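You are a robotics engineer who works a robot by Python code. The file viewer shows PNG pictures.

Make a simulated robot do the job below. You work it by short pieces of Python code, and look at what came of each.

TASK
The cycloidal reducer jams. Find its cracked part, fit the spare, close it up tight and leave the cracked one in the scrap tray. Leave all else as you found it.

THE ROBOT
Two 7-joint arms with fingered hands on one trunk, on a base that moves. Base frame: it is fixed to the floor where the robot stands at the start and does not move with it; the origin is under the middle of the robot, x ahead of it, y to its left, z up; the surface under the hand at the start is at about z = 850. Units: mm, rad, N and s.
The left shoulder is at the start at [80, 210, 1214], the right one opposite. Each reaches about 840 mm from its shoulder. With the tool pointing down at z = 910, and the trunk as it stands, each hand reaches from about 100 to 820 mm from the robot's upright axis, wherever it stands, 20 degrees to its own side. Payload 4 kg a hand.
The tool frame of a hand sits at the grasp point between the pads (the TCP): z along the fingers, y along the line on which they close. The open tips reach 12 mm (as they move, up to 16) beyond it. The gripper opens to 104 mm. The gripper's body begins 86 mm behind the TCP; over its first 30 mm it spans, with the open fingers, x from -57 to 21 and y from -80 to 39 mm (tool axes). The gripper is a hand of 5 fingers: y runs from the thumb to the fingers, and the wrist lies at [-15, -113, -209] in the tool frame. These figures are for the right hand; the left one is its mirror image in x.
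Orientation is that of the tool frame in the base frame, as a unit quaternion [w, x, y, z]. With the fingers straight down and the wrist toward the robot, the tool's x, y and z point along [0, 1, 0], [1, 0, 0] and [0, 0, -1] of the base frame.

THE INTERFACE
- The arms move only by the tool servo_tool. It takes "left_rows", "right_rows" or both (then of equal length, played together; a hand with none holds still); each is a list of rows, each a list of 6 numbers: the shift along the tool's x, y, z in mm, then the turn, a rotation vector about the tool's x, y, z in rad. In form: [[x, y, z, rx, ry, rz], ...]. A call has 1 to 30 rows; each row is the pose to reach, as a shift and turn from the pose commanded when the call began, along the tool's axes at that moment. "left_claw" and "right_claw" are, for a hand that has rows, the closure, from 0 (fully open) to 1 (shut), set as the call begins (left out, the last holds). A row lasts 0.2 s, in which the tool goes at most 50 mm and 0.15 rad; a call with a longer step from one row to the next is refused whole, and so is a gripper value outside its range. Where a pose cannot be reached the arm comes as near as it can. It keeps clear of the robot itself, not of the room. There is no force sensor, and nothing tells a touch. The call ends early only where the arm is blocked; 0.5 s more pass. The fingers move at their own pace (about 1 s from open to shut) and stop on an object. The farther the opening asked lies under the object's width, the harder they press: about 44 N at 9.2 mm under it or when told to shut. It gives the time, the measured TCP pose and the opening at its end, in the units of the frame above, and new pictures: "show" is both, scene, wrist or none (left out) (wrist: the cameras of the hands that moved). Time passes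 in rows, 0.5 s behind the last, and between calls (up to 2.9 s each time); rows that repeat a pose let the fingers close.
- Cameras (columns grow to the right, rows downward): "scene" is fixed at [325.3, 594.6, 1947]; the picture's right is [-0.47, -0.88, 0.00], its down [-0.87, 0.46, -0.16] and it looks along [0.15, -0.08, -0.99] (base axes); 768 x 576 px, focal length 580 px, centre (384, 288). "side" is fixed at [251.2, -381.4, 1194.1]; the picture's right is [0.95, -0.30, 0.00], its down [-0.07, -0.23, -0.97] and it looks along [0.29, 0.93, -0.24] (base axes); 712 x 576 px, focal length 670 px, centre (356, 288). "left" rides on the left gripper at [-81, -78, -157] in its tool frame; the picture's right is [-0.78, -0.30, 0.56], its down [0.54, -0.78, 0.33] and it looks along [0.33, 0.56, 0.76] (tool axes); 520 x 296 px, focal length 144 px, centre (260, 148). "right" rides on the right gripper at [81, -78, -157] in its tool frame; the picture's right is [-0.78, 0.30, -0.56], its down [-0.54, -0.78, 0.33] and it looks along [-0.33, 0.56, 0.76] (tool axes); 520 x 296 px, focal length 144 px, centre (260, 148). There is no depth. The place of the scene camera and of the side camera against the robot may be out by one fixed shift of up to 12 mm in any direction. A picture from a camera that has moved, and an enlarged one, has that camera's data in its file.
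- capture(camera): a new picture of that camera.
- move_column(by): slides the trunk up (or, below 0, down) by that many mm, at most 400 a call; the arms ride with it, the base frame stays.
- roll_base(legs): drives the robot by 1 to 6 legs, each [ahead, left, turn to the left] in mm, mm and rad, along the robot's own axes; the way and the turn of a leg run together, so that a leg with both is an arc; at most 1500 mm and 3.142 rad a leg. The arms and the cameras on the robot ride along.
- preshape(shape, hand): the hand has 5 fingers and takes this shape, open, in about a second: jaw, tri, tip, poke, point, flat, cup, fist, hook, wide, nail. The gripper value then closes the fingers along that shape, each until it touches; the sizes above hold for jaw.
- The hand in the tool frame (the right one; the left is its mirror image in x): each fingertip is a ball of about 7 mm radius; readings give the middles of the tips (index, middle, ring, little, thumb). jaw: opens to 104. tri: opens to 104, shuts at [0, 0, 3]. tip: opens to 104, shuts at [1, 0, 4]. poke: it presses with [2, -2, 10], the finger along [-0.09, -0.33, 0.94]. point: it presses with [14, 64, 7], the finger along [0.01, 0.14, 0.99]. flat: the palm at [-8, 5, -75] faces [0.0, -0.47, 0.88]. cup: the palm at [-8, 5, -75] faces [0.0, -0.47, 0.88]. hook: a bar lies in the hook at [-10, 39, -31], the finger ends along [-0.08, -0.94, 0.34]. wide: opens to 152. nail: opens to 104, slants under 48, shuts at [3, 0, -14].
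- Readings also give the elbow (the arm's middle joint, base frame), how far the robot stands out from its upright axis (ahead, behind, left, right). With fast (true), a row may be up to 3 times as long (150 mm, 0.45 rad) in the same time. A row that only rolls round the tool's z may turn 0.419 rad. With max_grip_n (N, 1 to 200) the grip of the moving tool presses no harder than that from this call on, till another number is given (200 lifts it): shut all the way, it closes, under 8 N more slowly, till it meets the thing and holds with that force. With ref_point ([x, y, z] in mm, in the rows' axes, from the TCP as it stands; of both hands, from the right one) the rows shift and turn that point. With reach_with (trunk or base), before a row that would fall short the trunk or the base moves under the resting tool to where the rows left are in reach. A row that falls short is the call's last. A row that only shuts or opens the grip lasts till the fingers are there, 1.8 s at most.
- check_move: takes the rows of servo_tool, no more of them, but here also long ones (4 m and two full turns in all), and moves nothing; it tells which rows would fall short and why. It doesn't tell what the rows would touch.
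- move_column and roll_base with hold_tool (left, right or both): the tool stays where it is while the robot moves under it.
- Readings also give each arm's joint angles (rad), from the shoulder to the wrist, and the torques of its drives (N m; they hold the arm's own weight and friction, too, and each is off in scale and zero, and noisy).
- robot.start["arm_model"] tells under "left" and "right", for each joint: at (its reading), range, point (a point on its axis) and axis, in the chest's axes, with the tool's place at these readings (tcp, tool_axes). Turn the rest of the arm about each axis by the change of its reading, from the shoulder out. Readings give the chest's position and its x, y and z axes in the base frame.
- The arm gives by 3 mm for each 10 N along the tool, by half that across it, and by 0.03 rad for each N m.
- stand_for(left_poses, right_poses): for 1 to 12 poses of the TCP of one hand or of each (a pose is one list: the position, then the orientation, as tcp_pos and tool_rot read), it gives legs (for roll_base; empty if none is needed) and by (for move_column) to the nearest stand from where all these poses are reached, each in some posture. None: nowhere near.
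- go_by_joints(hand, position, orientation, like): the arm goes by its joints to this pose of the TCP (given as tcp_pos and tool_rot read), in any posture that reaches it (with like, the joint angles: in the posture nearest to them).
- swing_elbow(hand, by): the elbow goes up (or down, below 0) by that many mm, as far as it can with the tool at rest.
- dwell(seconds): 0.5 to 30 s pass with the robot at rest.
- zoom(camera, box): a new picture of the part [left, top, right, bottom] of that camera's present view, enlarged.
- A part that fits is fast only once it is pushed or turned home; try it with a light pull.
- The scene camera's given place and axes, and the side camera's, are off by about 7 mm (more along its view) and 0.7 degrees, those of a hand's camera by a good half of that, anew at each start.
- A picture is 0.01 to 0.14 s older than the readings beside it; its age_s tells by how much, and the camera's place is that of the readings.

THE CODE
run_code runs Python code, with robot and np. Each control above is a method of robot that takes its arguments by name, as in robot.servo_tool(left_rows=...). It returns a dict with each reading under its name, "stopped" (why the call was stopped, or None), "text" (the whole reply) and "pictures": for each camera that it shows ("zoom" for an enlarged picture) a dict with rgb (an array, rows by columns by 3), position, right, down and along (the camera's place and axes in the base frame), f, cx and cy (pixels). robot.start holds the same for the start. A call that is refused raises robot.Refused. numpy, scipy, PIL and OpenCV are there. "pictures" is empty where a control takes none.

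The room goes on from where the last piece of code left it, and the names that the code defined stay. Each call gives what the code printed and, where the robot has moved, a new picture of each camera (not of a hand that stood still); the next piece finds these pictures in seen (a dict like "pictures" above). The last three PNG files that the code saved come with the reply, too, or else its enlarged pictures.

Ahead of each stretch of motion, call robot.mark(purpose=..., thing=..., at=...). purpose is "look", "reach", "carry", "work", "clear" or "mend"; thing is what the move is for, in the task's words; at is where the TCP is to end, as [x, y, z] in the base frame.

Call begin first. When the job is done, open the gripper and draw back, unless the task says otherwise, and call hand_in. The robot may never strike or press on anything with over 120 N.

Request:
begin()

```text
The code runs in /workdir/runs/start0.
t: 0.0
left_tcp_pos: [356.5, 443.1, 1128.1]
left_tool_rot: [0.001, 0.707, 0.708, 0.0]
left_width: 103.8
left_shape: jaw
left_fingertips: [[-6.5, 57.9, 2.8], [11.2, 59.0, 3.5], [28.0, 60.0, -0.3], [42.9, 56.7, -19.2], [0.4, -59.2, 1.9]]
left_joint angles: [-1.646, -1.161, 2.564, 1.894, 1.29, -1.946, 0.014]
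left_joint torques: [-0.3, -13.8, 3.36, 0.14, -0.04, 0.64, -0.01]
left_elbow: [89.2, 477.6, 1079.0]
right_tcp_pos: [541.6, 94.1, 1181.4]
right_tool_rot: [0.0, 0.708, 0.706, 0.0]
right_width: 103.6
right_shape: jaw
right_fingertips: [[6.7, 57.5, 3.3], [-10.8, 58.5, 3.7], [-27.6, 59.2, -0.4], [-42.8, 56.6, -19.6], [0.4, -59.5, 1.8]]
right_joint angles: [-0.099, 1.841, -1.292, 1.145, 1.086, -1.705, 1.15]
right_joint torques: [-1.23, 14.92, 4.74, -0.26, -0.64, 0.43, 0.46]
right_elbow: [372.2, -200.3, 1289.8]
trunk travel left (down, up): [-589.0, 251.0]
robot x, y, heading: [-1.4, 0.2, -0.003]
stands out: [618.0, 270.0, 546.0, 279.0]
chest position: [2.2, 2.1, 1213.9]
chest axes: [[1.0, 0.0, -0.0023], [0.0, 1.0, -0.0016], [0.0023, 0.0016, 1.0]]
at 0 s; pictures: scene, right, left, side
```

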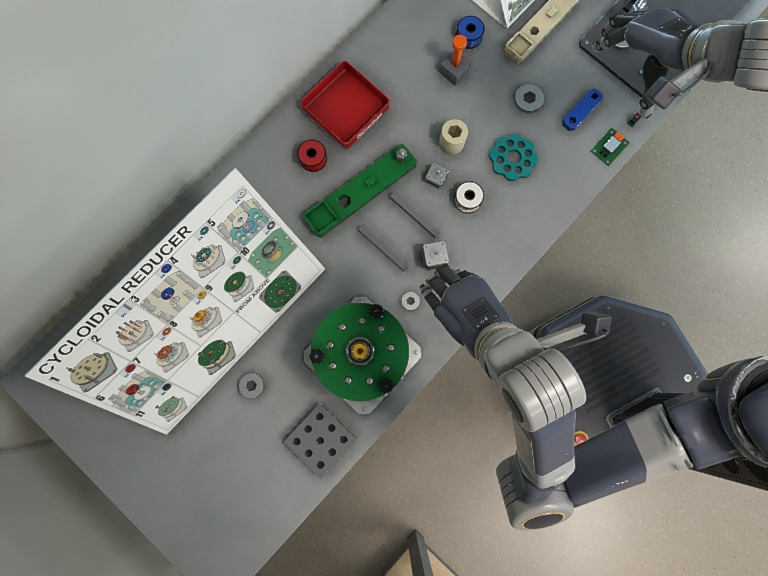

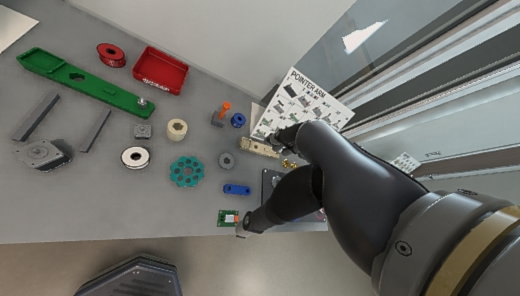

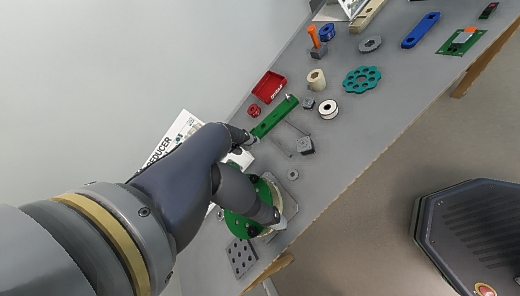

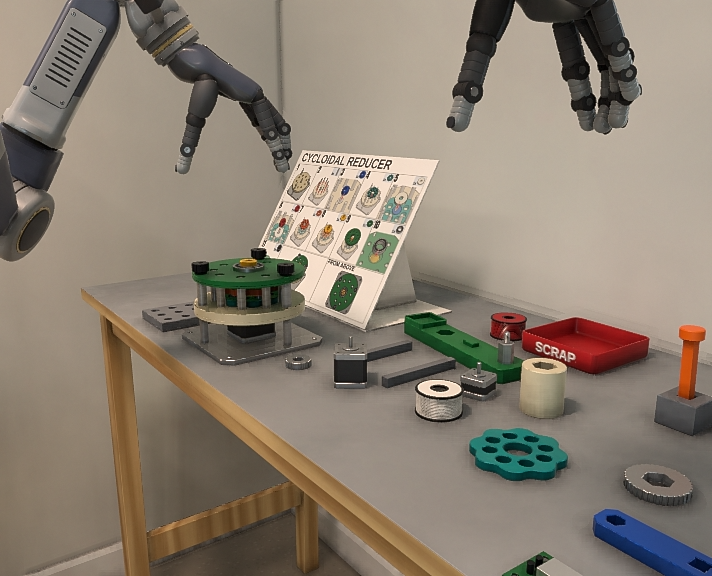

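```python
from PIL import Image
print(robot.start.keys())
def z(cam,box,name):
    r=robot.zoom(camera=cam,box=box)
    p=r['pictures']['zoom']
    Image.fromarray(p['rgb']).save(name)
    print(p['rgb'].shape,p['f'],p['cx'],p['cy'])
    return p
a=z('scene',[20,160,340,440],'a.png')
b=z('scene',[290,280,440,430],'b.png')
c=z('side',[160,230,330,380],'c.png')
print(robot.start['arm_model'])
```

```text
dict_keys(['stopped', 'text', 't', 'left_tcp_pos', 'left_tool_rot', 'left_width', 'left_shape', 'left_fingertips', 'left_joint angles', 'left_joint torques', 'left_elbow', 'right_tcp_pos', 'right_tool_rot', 'right_width', 'right_shape', 'right_fingertips', 'right_joint angles', 'right_joint torques', 'right_elbow', 'trunk travel left (down, up)', 'robot x, y, heading', 'stands out', 'chest position', 'chest axes', 'pictures', 'arm_model'])
(576, 768, 3) 1193.6 789.9 263.3
(576, 768, 3) 2228.0 457.0 30.7
(576, 712, 3) 2572.9 782.2 222.7
{'left': {'at': [-1.64602, -1.16012, 2.56302, 1.89403, 1.2905, -1.94622, 0.01466], 'range': [[-1.8675, 1.8675], [-1.15192, 2.16421], [-2.56563, 2.56563], [0.03491, 2.56563], [-2.86234, 2.86234], [-2.00713, 2.00713], [-3.00197, 3.00197]], 'point': [[77.0, 207.9, 70.6], [77.1, 208.0, 0.6], [83.4, 290.4, -35.2], [86.7, 476.7, -134.0], [131.4, 456.1, -49.2], [236.9, 453.0, 125.4], [279.3, 453.2, 69.8]], 'axis': [[-0.0023, -0.0016, 1.0], [-0.9972, 0.0751, -0.0022], [-0.0698, -0.9149, 0.3975], [0.8197, -0.2797, -0.4998], [-0.5169, 0.0148, -0.8559], [-0.0105, -0.9999, -0.011], [-0.6068, -0.0024, 0.7948]], 'slides': [False, False, False, False, False, False, False], 'tcp': [351.7, 438.6, -83.1], 'tool_axes': [[-0.0012, 1.0, 0.0021], [1.0, 0.0012, 0.0063], [0.0063, 0.0021, -1.0]]}, 'right': {'at': [-0.09879, 1.8415, -1.29102, 1.14494, 1.08594, -1.70571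, 1.15017], 'range': [[-1.8675, 1.8675], [-1.15192, 2.16421], [-2.56563, 2.56563], [0.03491, 2.56563], [-2.86234, 2.86234], [-2.00713, 2.00713], [-3.00197, 3.00197]], 'point': [[77.0, -212.1, 69.9], [77.1, -212.0, -0.1], [163.4, -203.5, 24.2], [368.0, -202.6, 75.6], [372.4, -109.7, 106.9], [421.7, 74.5, 179.3], [464.1, 74.6, 123.6]], 'axis': [[0.0023, 0.0016, -1.0], [0.0987, -0.9951, -0.0014], [0.9582, 0.0946, 0.2699], [-0.2307, -0.3017, 0.925], [0.2419, 0.9031, 0.3549], [0.7263, -0.4111, 0.5509], [0.605, 0.0018, -0.7962]], 'slides': [False, False, False, False, False, False, False], 'tcp': [536.1, 90.0, -29.4], 'tool_axes': [[0.0013, 1.0, 0.0033], [1.0, -0.0013, 0.004], [0.004, 0.0033, -1.0]]}}
at 0 s; pictures: a.png, b.png, c.png
```

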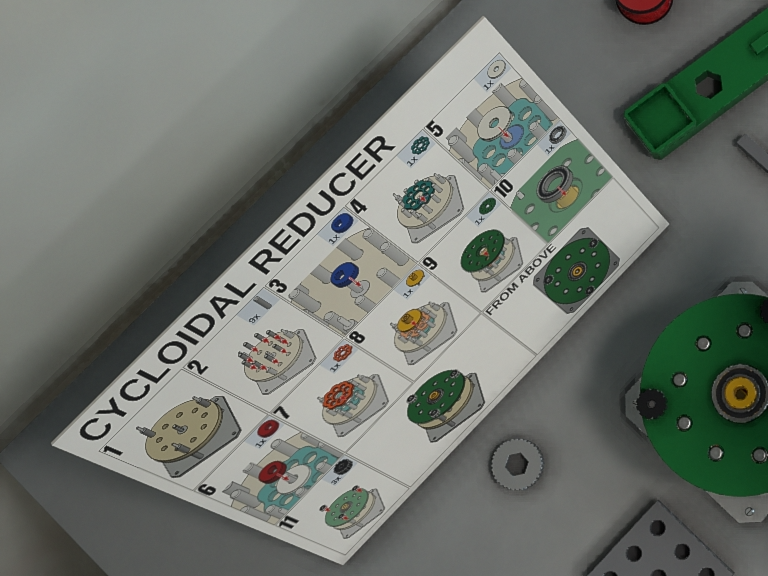

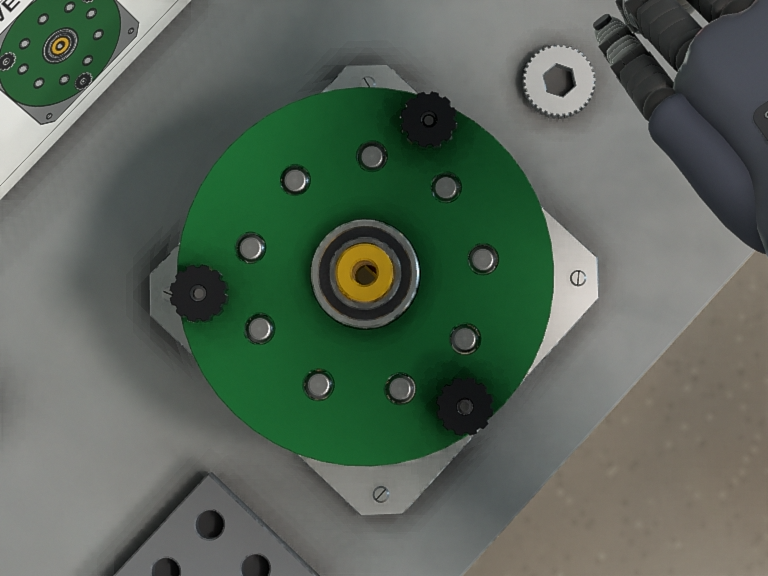

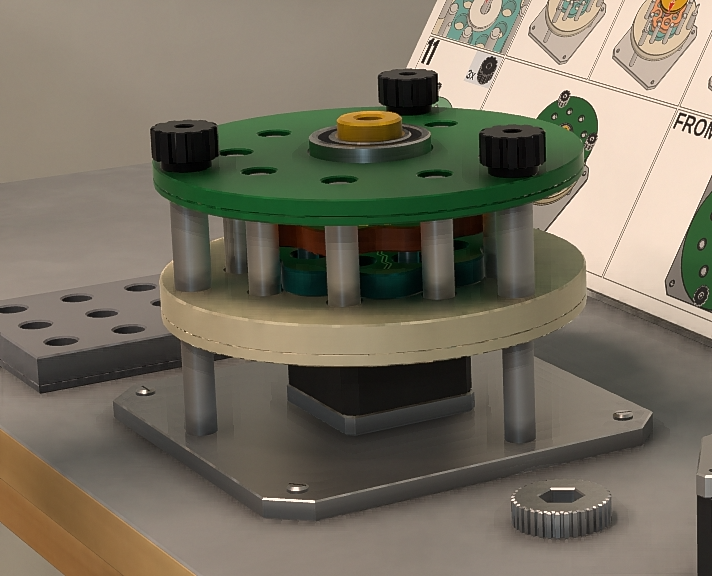

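```python
import cv2
def zs(cam,box,name,scale=1.0):
    r=robot.zoom(camera=cam,box=box)
    p=r['pictures']['zoom']
    im=Image.fromarray(p['rgb'])
    if scale!=1: im=im.resize((int(im.width*scale),int(im.height*scale)),Image.LANCZOS)
    im.save(name)
    return p
a=zs('scene',[60,300,200,440],'a.png',1.5)
b=zs('scene',[130,240,270,380],'b.png',1.5)
c=zs('scene',[185,180,325,320],'c.png',1.5)
```

```text
at 0 s; pictures: a.png, b.png, c.png
```

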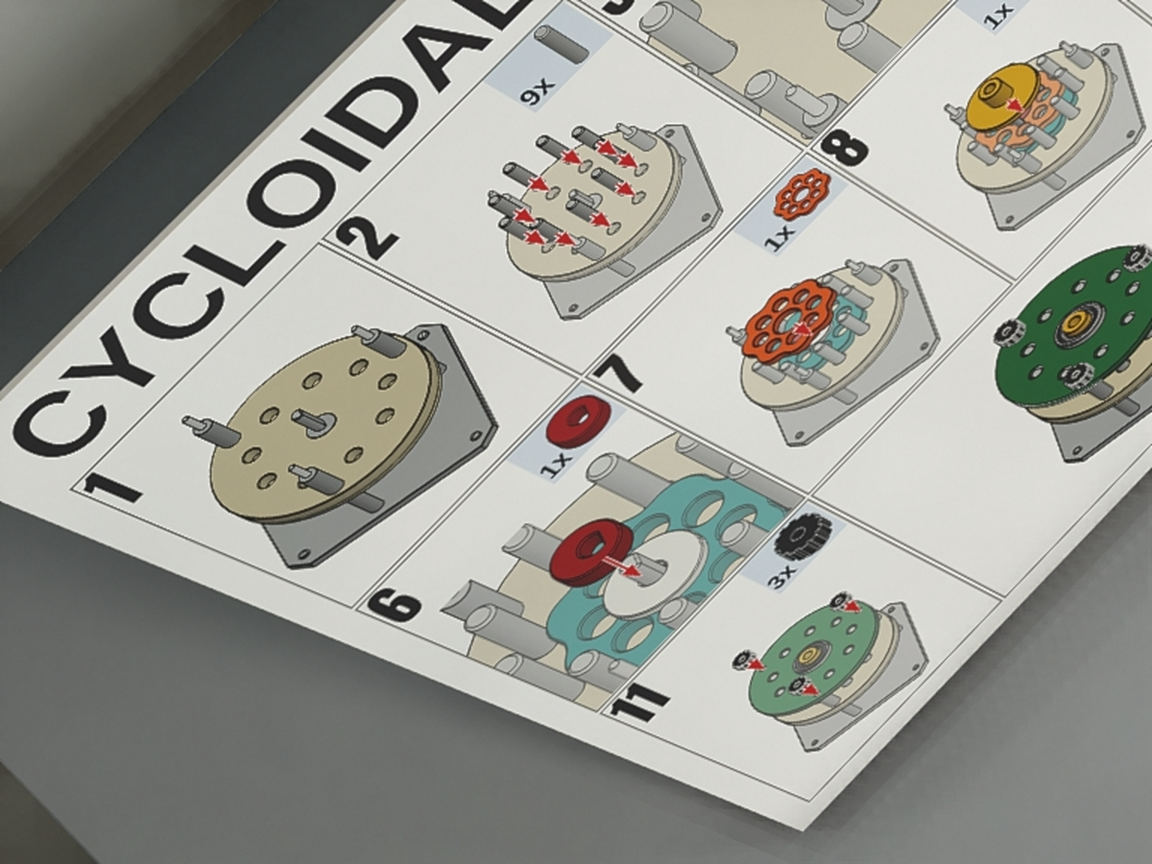

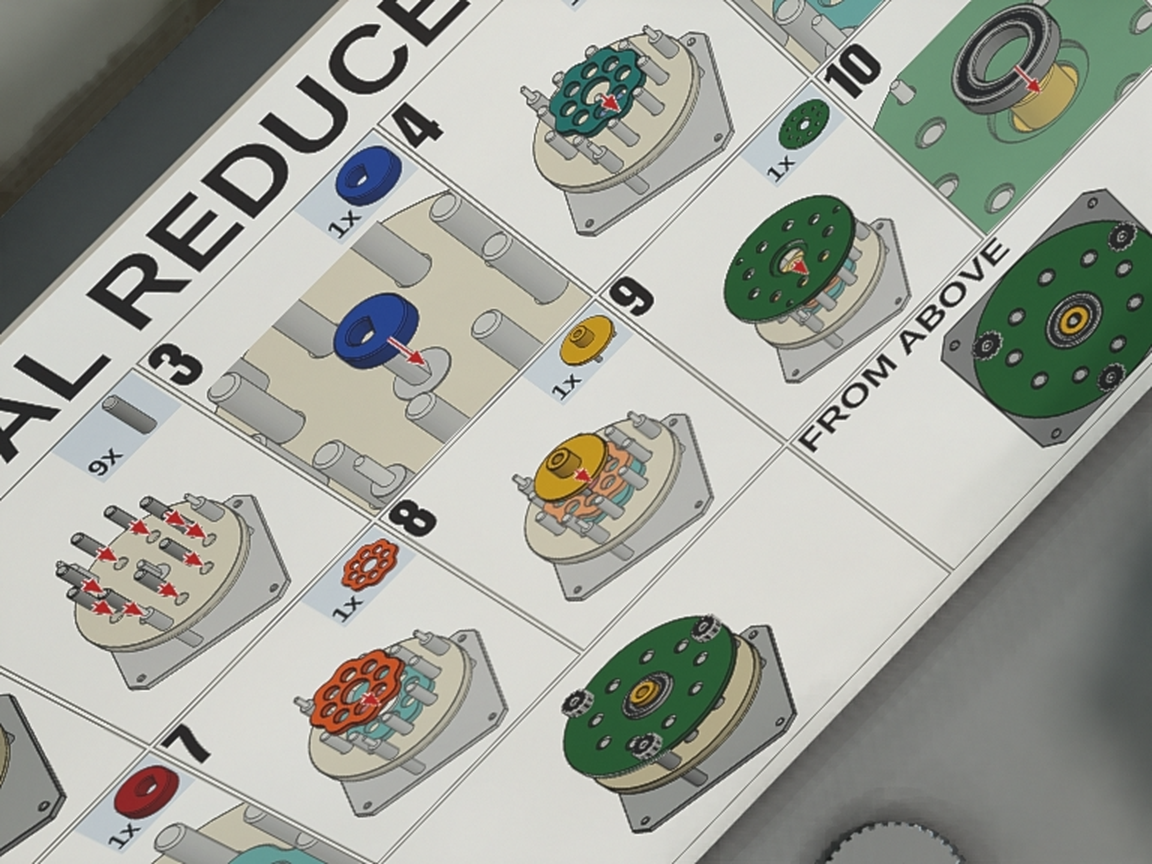

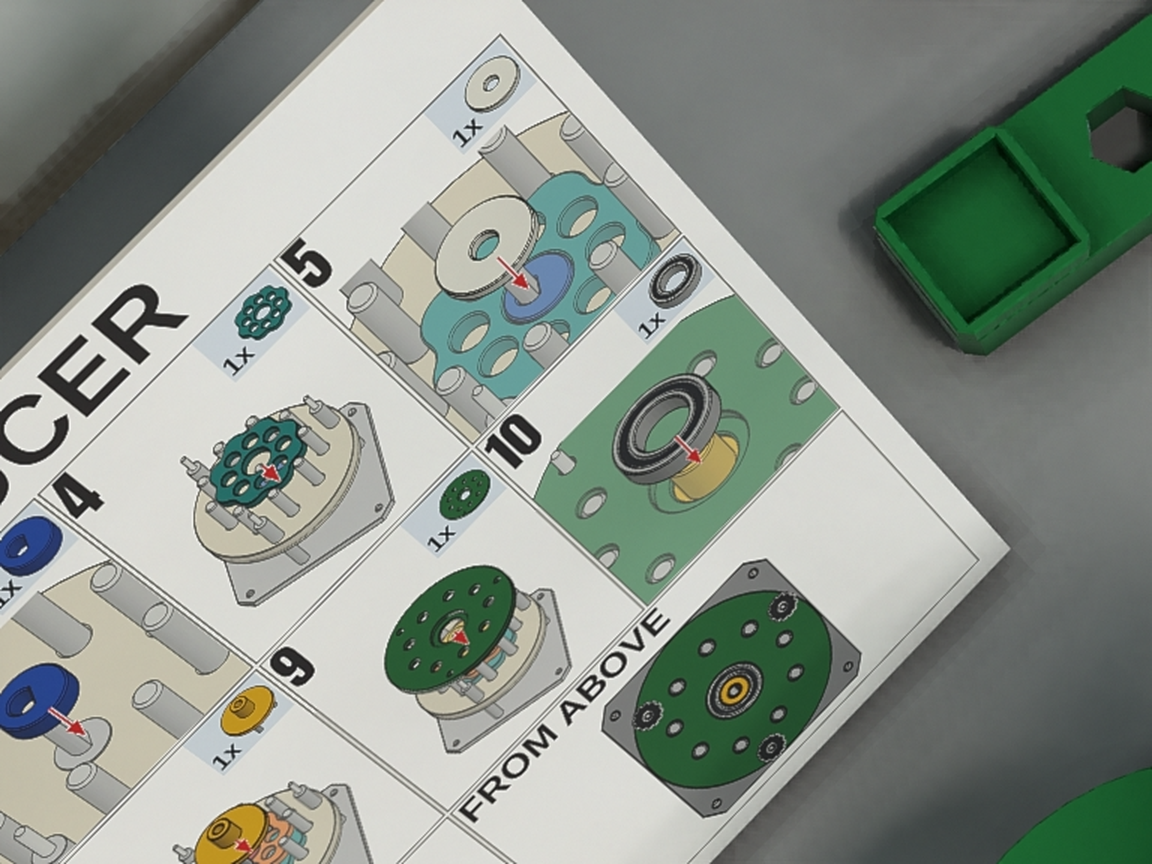

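```python
a=zs('side',[260,145,440,290],'a.png',1.8)
b=zs('side',[215,270,285,320],'b.png',1.5)
c=zs('side',[400,290,712,520],'c.png',1.5)
```

```text
at 0 s; pictures: a.png, b.png, c.png
```

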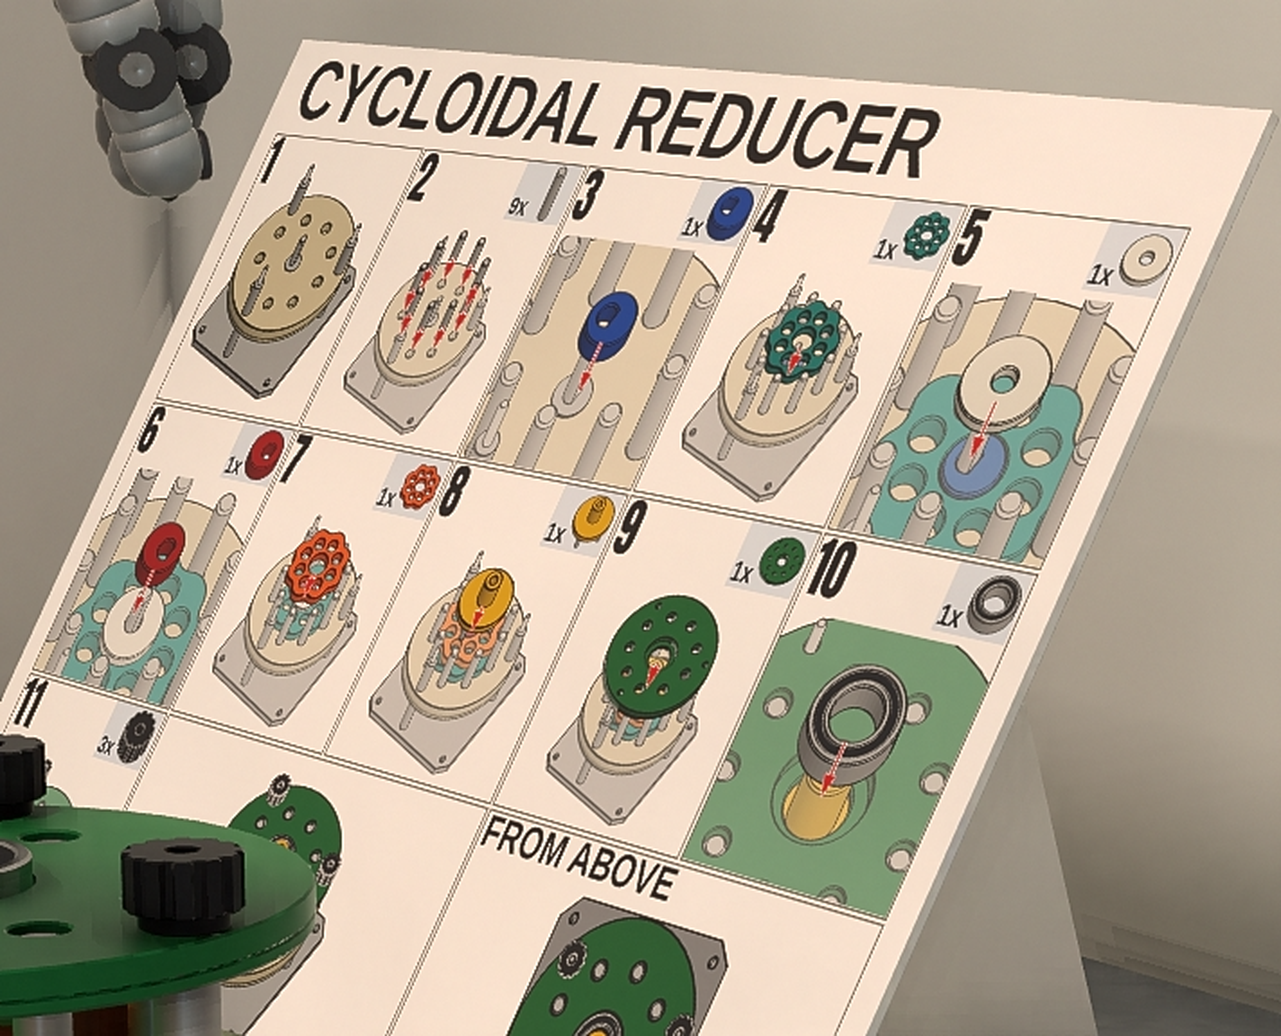

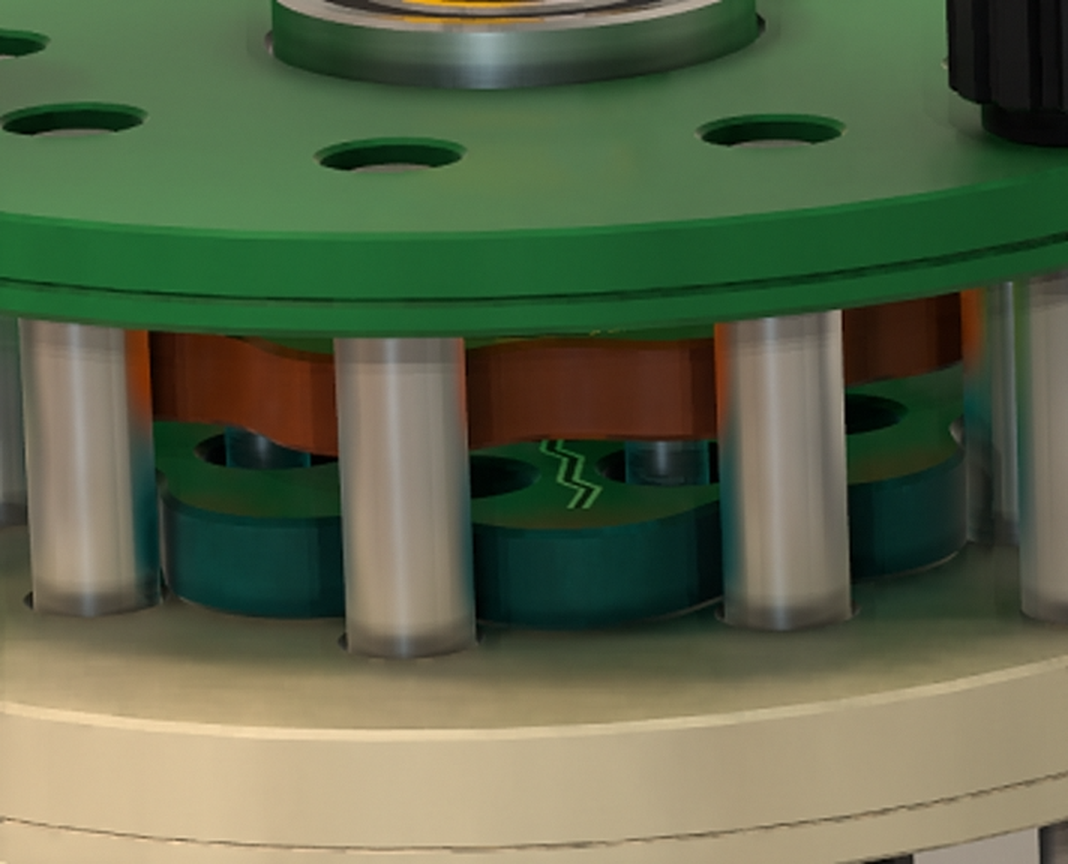

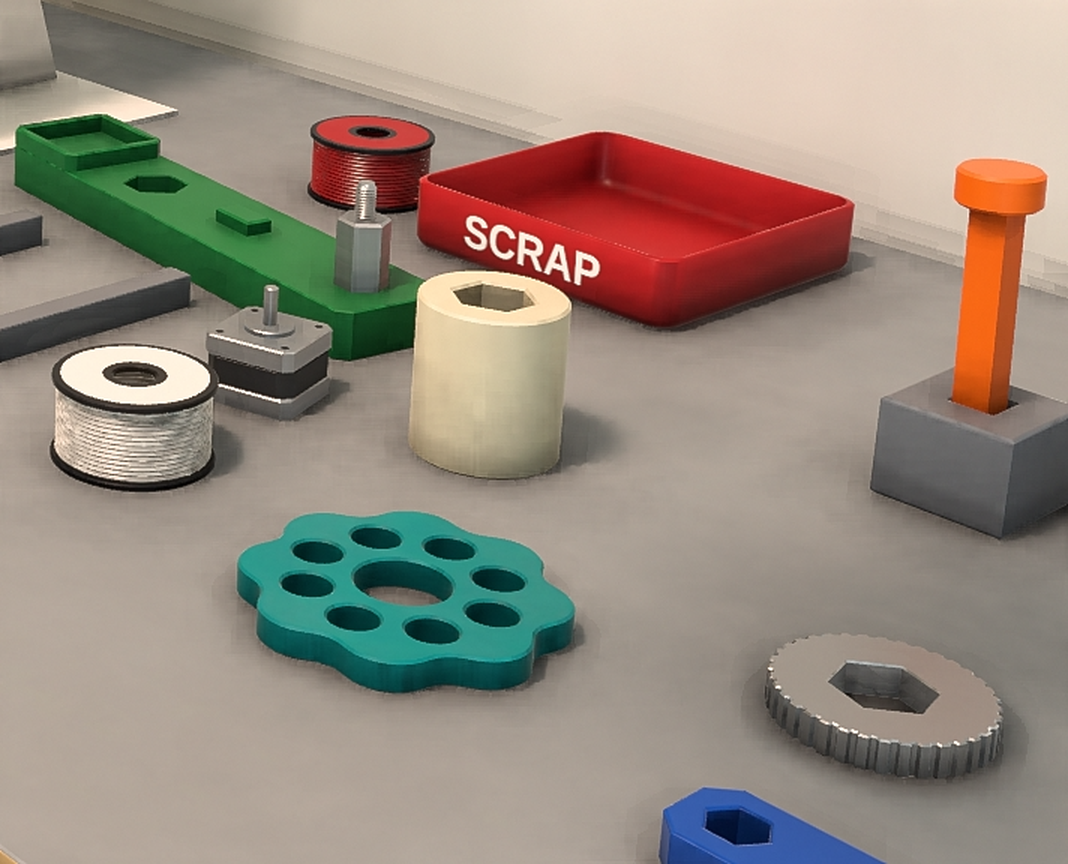

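```python
a=zs('scene',[280,40,560,320],'a.png',1.5)
b=zs('scene',[480,120,550,190],'b.png',1.2)
c=zs('scene',[200,260,460,500],'c.png',1.5)
for k,p in robot.start['pictures'].items():
    print(k,{kk:vv for kk,vv in p.items() if kk!='rgb'})
print({kk:vv for kk,vv in b.items() if kk!='rgb'})
```

```text
scene {'position': array([ 325.3,  594.6, 1947. ]), 'right': array([-0.4678, -0.8838,  0.    ]), 'down': array([-0.8718,  0.4614, -0.1647]), 'along': array([ 0.1456, -0.0771, -0.9863]), 'f': 580.2, 'cx': 384.0, 'cy': 288.0, 'age_s': 0.102}
right {'position': array([ 464.6,  175.5, 1339.2]), 'right': array([ 0.2958, -0.7764,  0.5565]), 'down': array([-0.7781, -0.5337, -0.331 ]), 'along': array([ 0.554 , -0.3351, -0.762 ]), 'f': 144.1, 'cx': 260.0, 'cy': 148.0, 'age_s': 0.089}
left {'position': array([ 279.3,  360.8, 1284.7]), 'right': array([-0.2957, -0.7768, -0.5559]), 'down': array([-0.7759,  0.5348, -0.3345]), 'along': array([ 0.5572,  0.3325, -0.761 ]), 'f': 144.1, 'cx': 260.0, 'cy': 148.0, 'age_s': 0.107}
side {'position': array([ 251.2, -381.4, 1194.1]), 'right': array([ 0.9542, -0.2991,  0.    ]), 'down': array([-0.0733, -0.2337, -0.9696]), 'along': array([ 0.29  ,  0.9252, -0.2449]), 'f': 670.0, 'cx': 356.0, 'cy': 288.0, 'age_s': 0.091}
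{'position': array([ 325.3,  594.6, 1947. ]), 'right': array([-0.4678, -0.8838,  0.    ]), 'down': array([-0.8718,  0.4614, -0.1647]), 'along': array([ 0.1456, -0.0771, -0.9863]), 'f': 4774.3, 'cx': -693.9, 'cy': 1382.4, 'age_s': 0.102}
at 0 s; pictures: a.png, b.png, c.png
```

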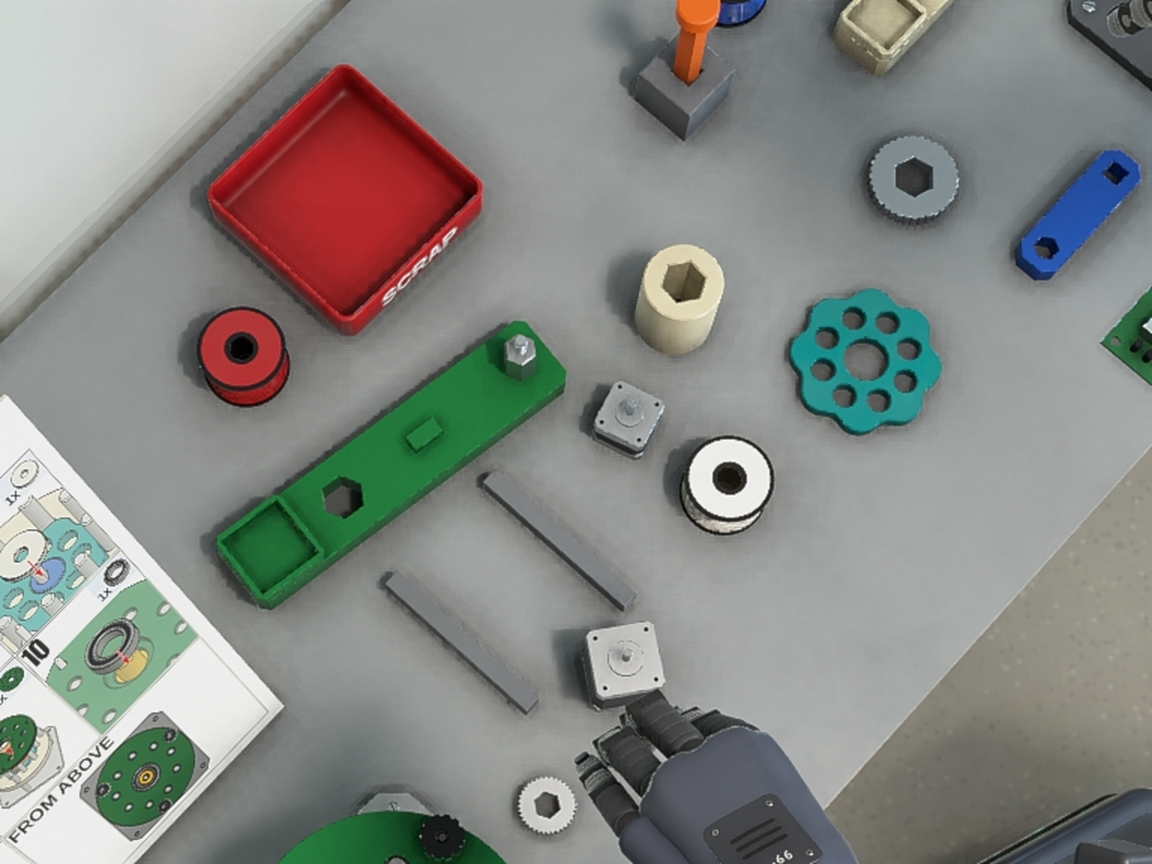

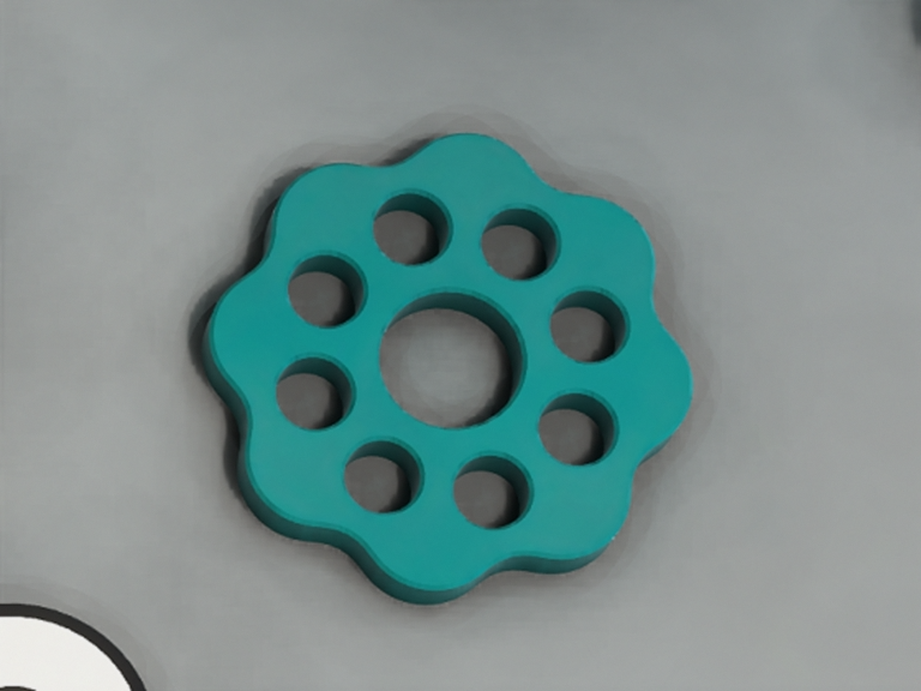

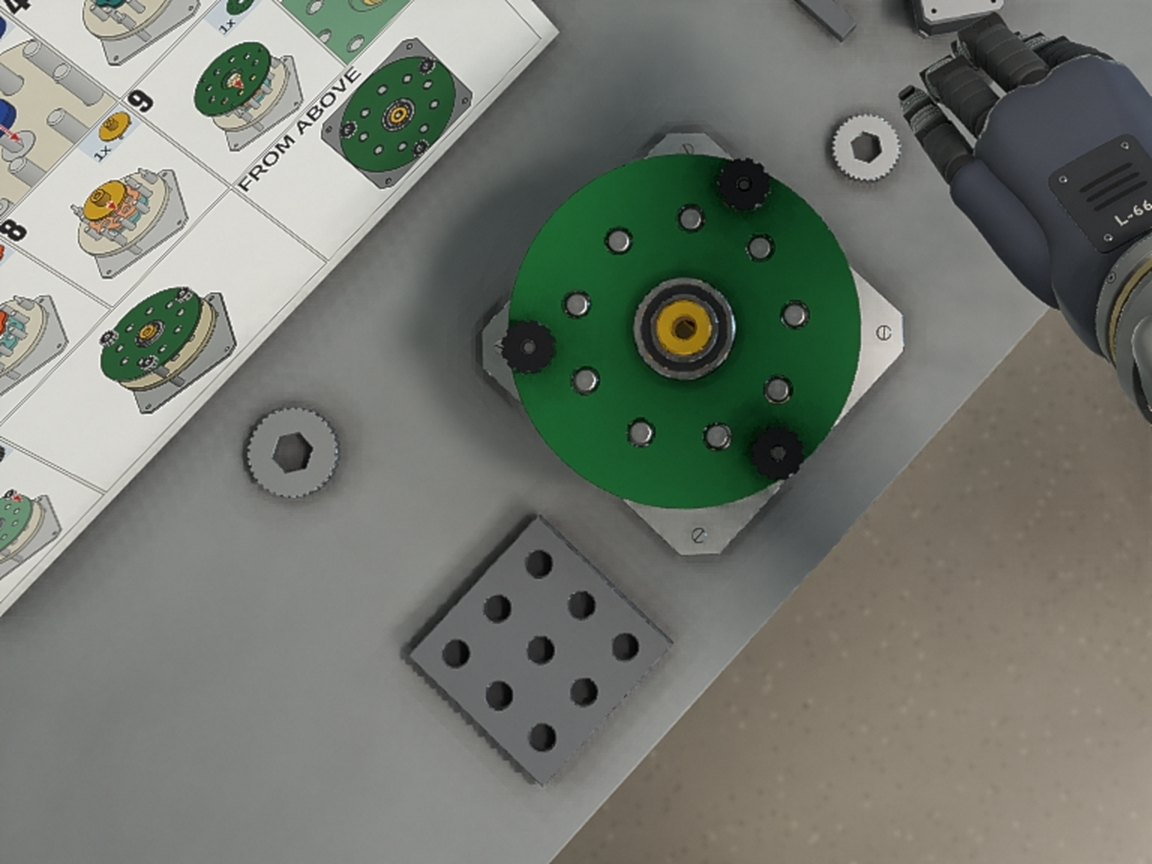

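```python
from scipy.spatial.transform import Rotation as Rot
from scipy.optimize import least_squares
np.set_printoptions(precision=2,suppress=True,linewidth=160)
def ray(p,u,v):
    d=p['along']+p['right']*(u-p['cx'])/p['f']+p['down']*(v-p['cy'])/p['f']
    return d/np.linalg.norm(d)
def onz(p,u,v,zz):
    d=ray(p,u,v); return p['position']+d*(zz-p['position'][2])/d[2]
def proj(p,X):
    X=np.asarray(X,float)-p['position']
    w=X@p['along']
    return np.stack([p['cx']+p['f']*(X@p['right'])/w,p['cy']+p['f']*(X@p['down'])/w],-1)
def tri(obs):
    A=np.zeros((3,3));b=np.zeros(3)
    for p,u,v in obs:
        d=ray(p,u,v);M=np.eye(3)-np.outer(d,d);A+=M;b+=M@p['position']
    X=np.linalg.solve(A,b)
    return X,[np.linalg.norm(np.cross(X-p['position'],ray(p,u,v))) for p,u,v in obs]
def Z(cam,box):
    return robot.zoom(camera=cam,box=[int(round(x)) for x in box])['pictures']['zoom']
def save(p,name,scale=1,gamma=1):
    im=p['rgb'] if isinstance(p,dict) else p
    if gamma!=1: im=(255*(im/255.)**gamma).astype(np.uint8)
    im=Image.fromarray(im)
    if scale!=1: im=im.resize((int(im.width*scale),int(im.height*scale)),Image.LANCZOS)
    im.save(name)
S0=Z('scene',[296,300,424,396]); save(S0,'a.png',1,0.7)
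D0=Z('side',[185,235,310,336]); save(D0,'b.png',1,0.7)
D1=Z('side',[175,280,330,405]); save(D1,'c.png',1,0.7)
```

```text
at 0 s; pictures: a.png, b.png, c.png
```

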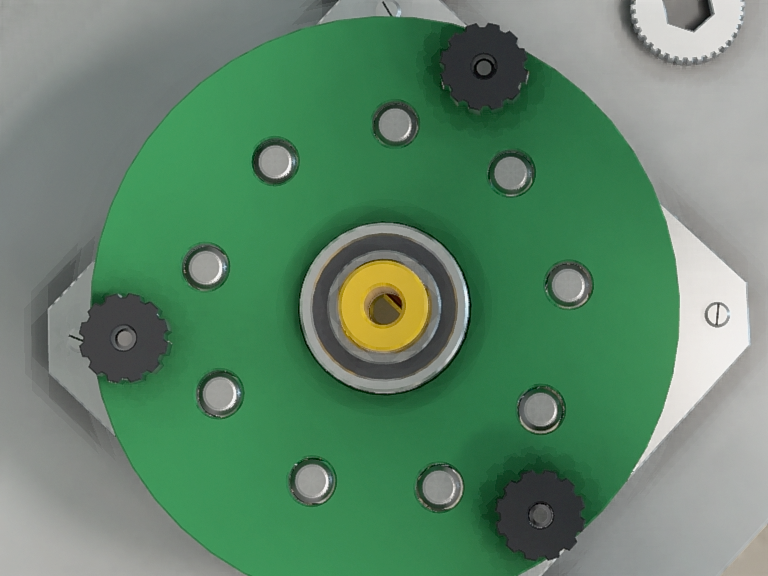

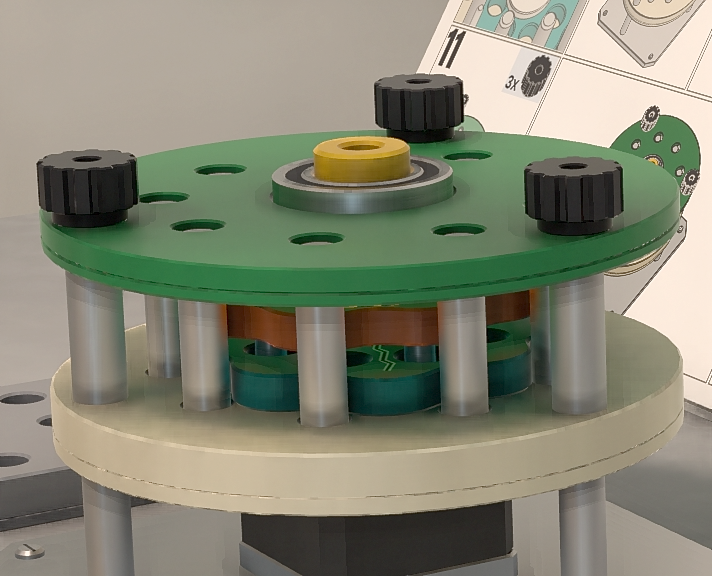

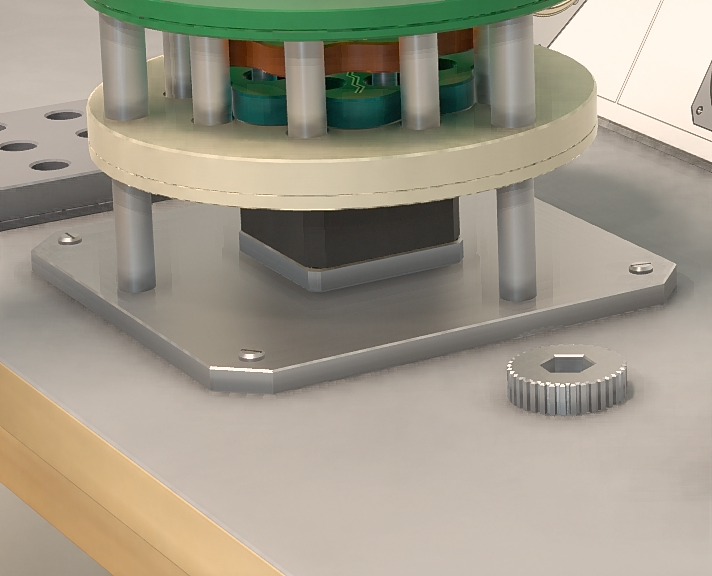

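```python
pts={'hub':((384.5,305),(361.5,145.5)),'nA':((484,66),(573,166)),'nB':((541,515),(87,158)),'nC':((125,337),(419,81))}
for k,(s,d) in pts.items():
    print(k,*tri([(S0,*s),(D0,*d)]))
print('screw',*tri([(S0,717,314),(D1,251,353)]))
S1=Z('scene',[420,90,548,186]); save(S1,'a.png',1.5)
D2=Z('side',[450,345,600,490]); save(D2,'b.png',1.5)
D3=Z('side',[425,60,505,140]); save(D3,'c.png',1,0.7)
```

```text
hub [391.97 603.55 988.59] [np.float64(0.594169802879446), np.float64(0.5941698028793646)]
nA [437.26 548.85 991.42] [np.float64(0.6138559121155728), np.float64(0.6138559121156825)]
nB [321.21 592.23 992.02] [np.float64(1.1289115061272756), np.float64(1.1289115061274735)]
nC [417.68 670.01 992.11] [np.float64(0.04164285057129807), np.float64(0.04164285057133946)]
screw [348.89 515.63 871.66] [np.float64(1.6191627863984743), np.float64(1.6191627863985651)]
at 0 s; pictures: a.png, b.png, c.png
```

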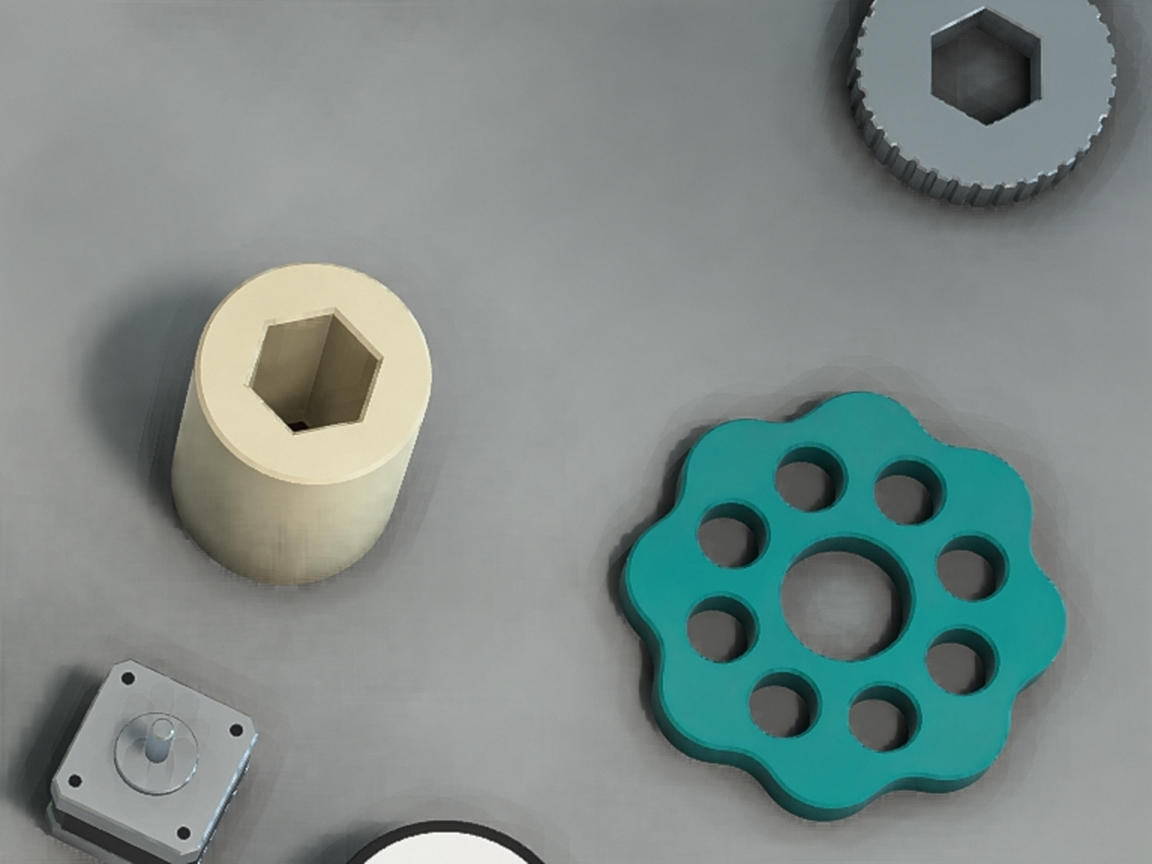

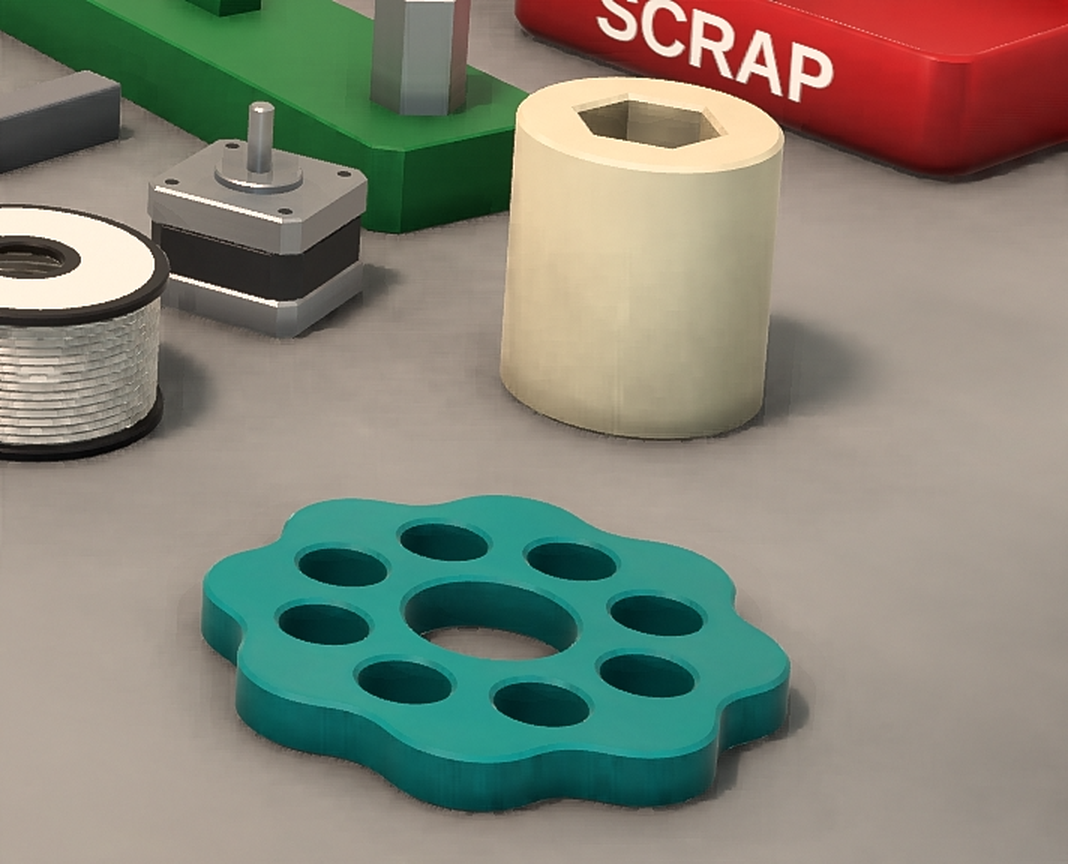

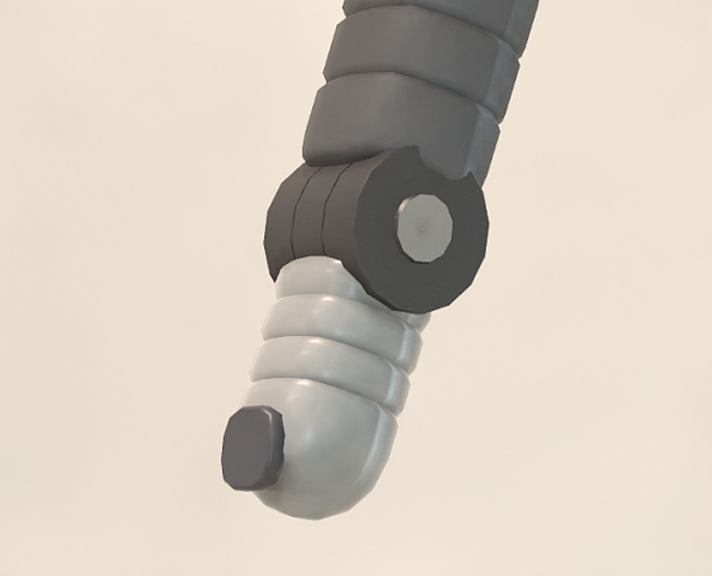

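```python
def Rq(q): return Rot.from_quat([q[1],q[2],q[3],q[0]]).as_matrix()
def qR(R):
    q=Rot.from_matrix(R).as_quat(); return [q[3],q[0],q[1],q[2]]
def tips(r,h):
    return np.array(r[h+'_tcp_pos'])+np.array(r[h+'_fingertips'])@Rq(r[h+'_tool_rot']).T
def draw(p,X,rad=None,col=(255,0,0),img=None):
    im=(p['rgb'] if img is None else img).copy()
    for x in np.atleast_2d(X):
        u,v=proj(p,x); w=(x-p['position'])@p['along']
        c=(int((u-.5)*16),int((v-.5)*16))
        if abs(c[0])>1e6 or abs(c[1])>1e6: continue
        cv2.circle(im,c,24,col,-1,cv2.LINE_AA,4)
        if rad: cv2.circle(im,c,int(rad*p['f']/w*16),col,1,cv2.LINE_AA,4)
    return im
st=robot.start
TL=tips(st,'left');TR=tips(st,'right')
print(TL,TR)
E1=Z('side',[165,95,305,195]); save(draw(E1,TL,7),'a.png',1.5)
E2=Z('side',[435,40,655,150]); save(draw(E2,TR,7),'b.png',1.5)
E3=Z('scene',[580,10,680,140]); save(draw(E3,TR,7),'c.png',1.5,0.7)
```

```text
[[ 414.41  436.68 1125.39]
 [ 415.49  454.38 1124.67]
 [ 416.46  471.19 1128.45]
 [ 413.11  486.11 1147.32]
 [ 297.3   443.41 1126.12]] [[ 599.12  100.64 1178.1 ]
 [ 600.07   83.13 1177.7 ]
 [ 600.72   66.33 1181.8 ]
 [ 598.08   51.14 1201.  ]
 [ 482.1    94.67 1179.6 ]]
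at 0 s; pictures: a.png, b.png, c.png
```

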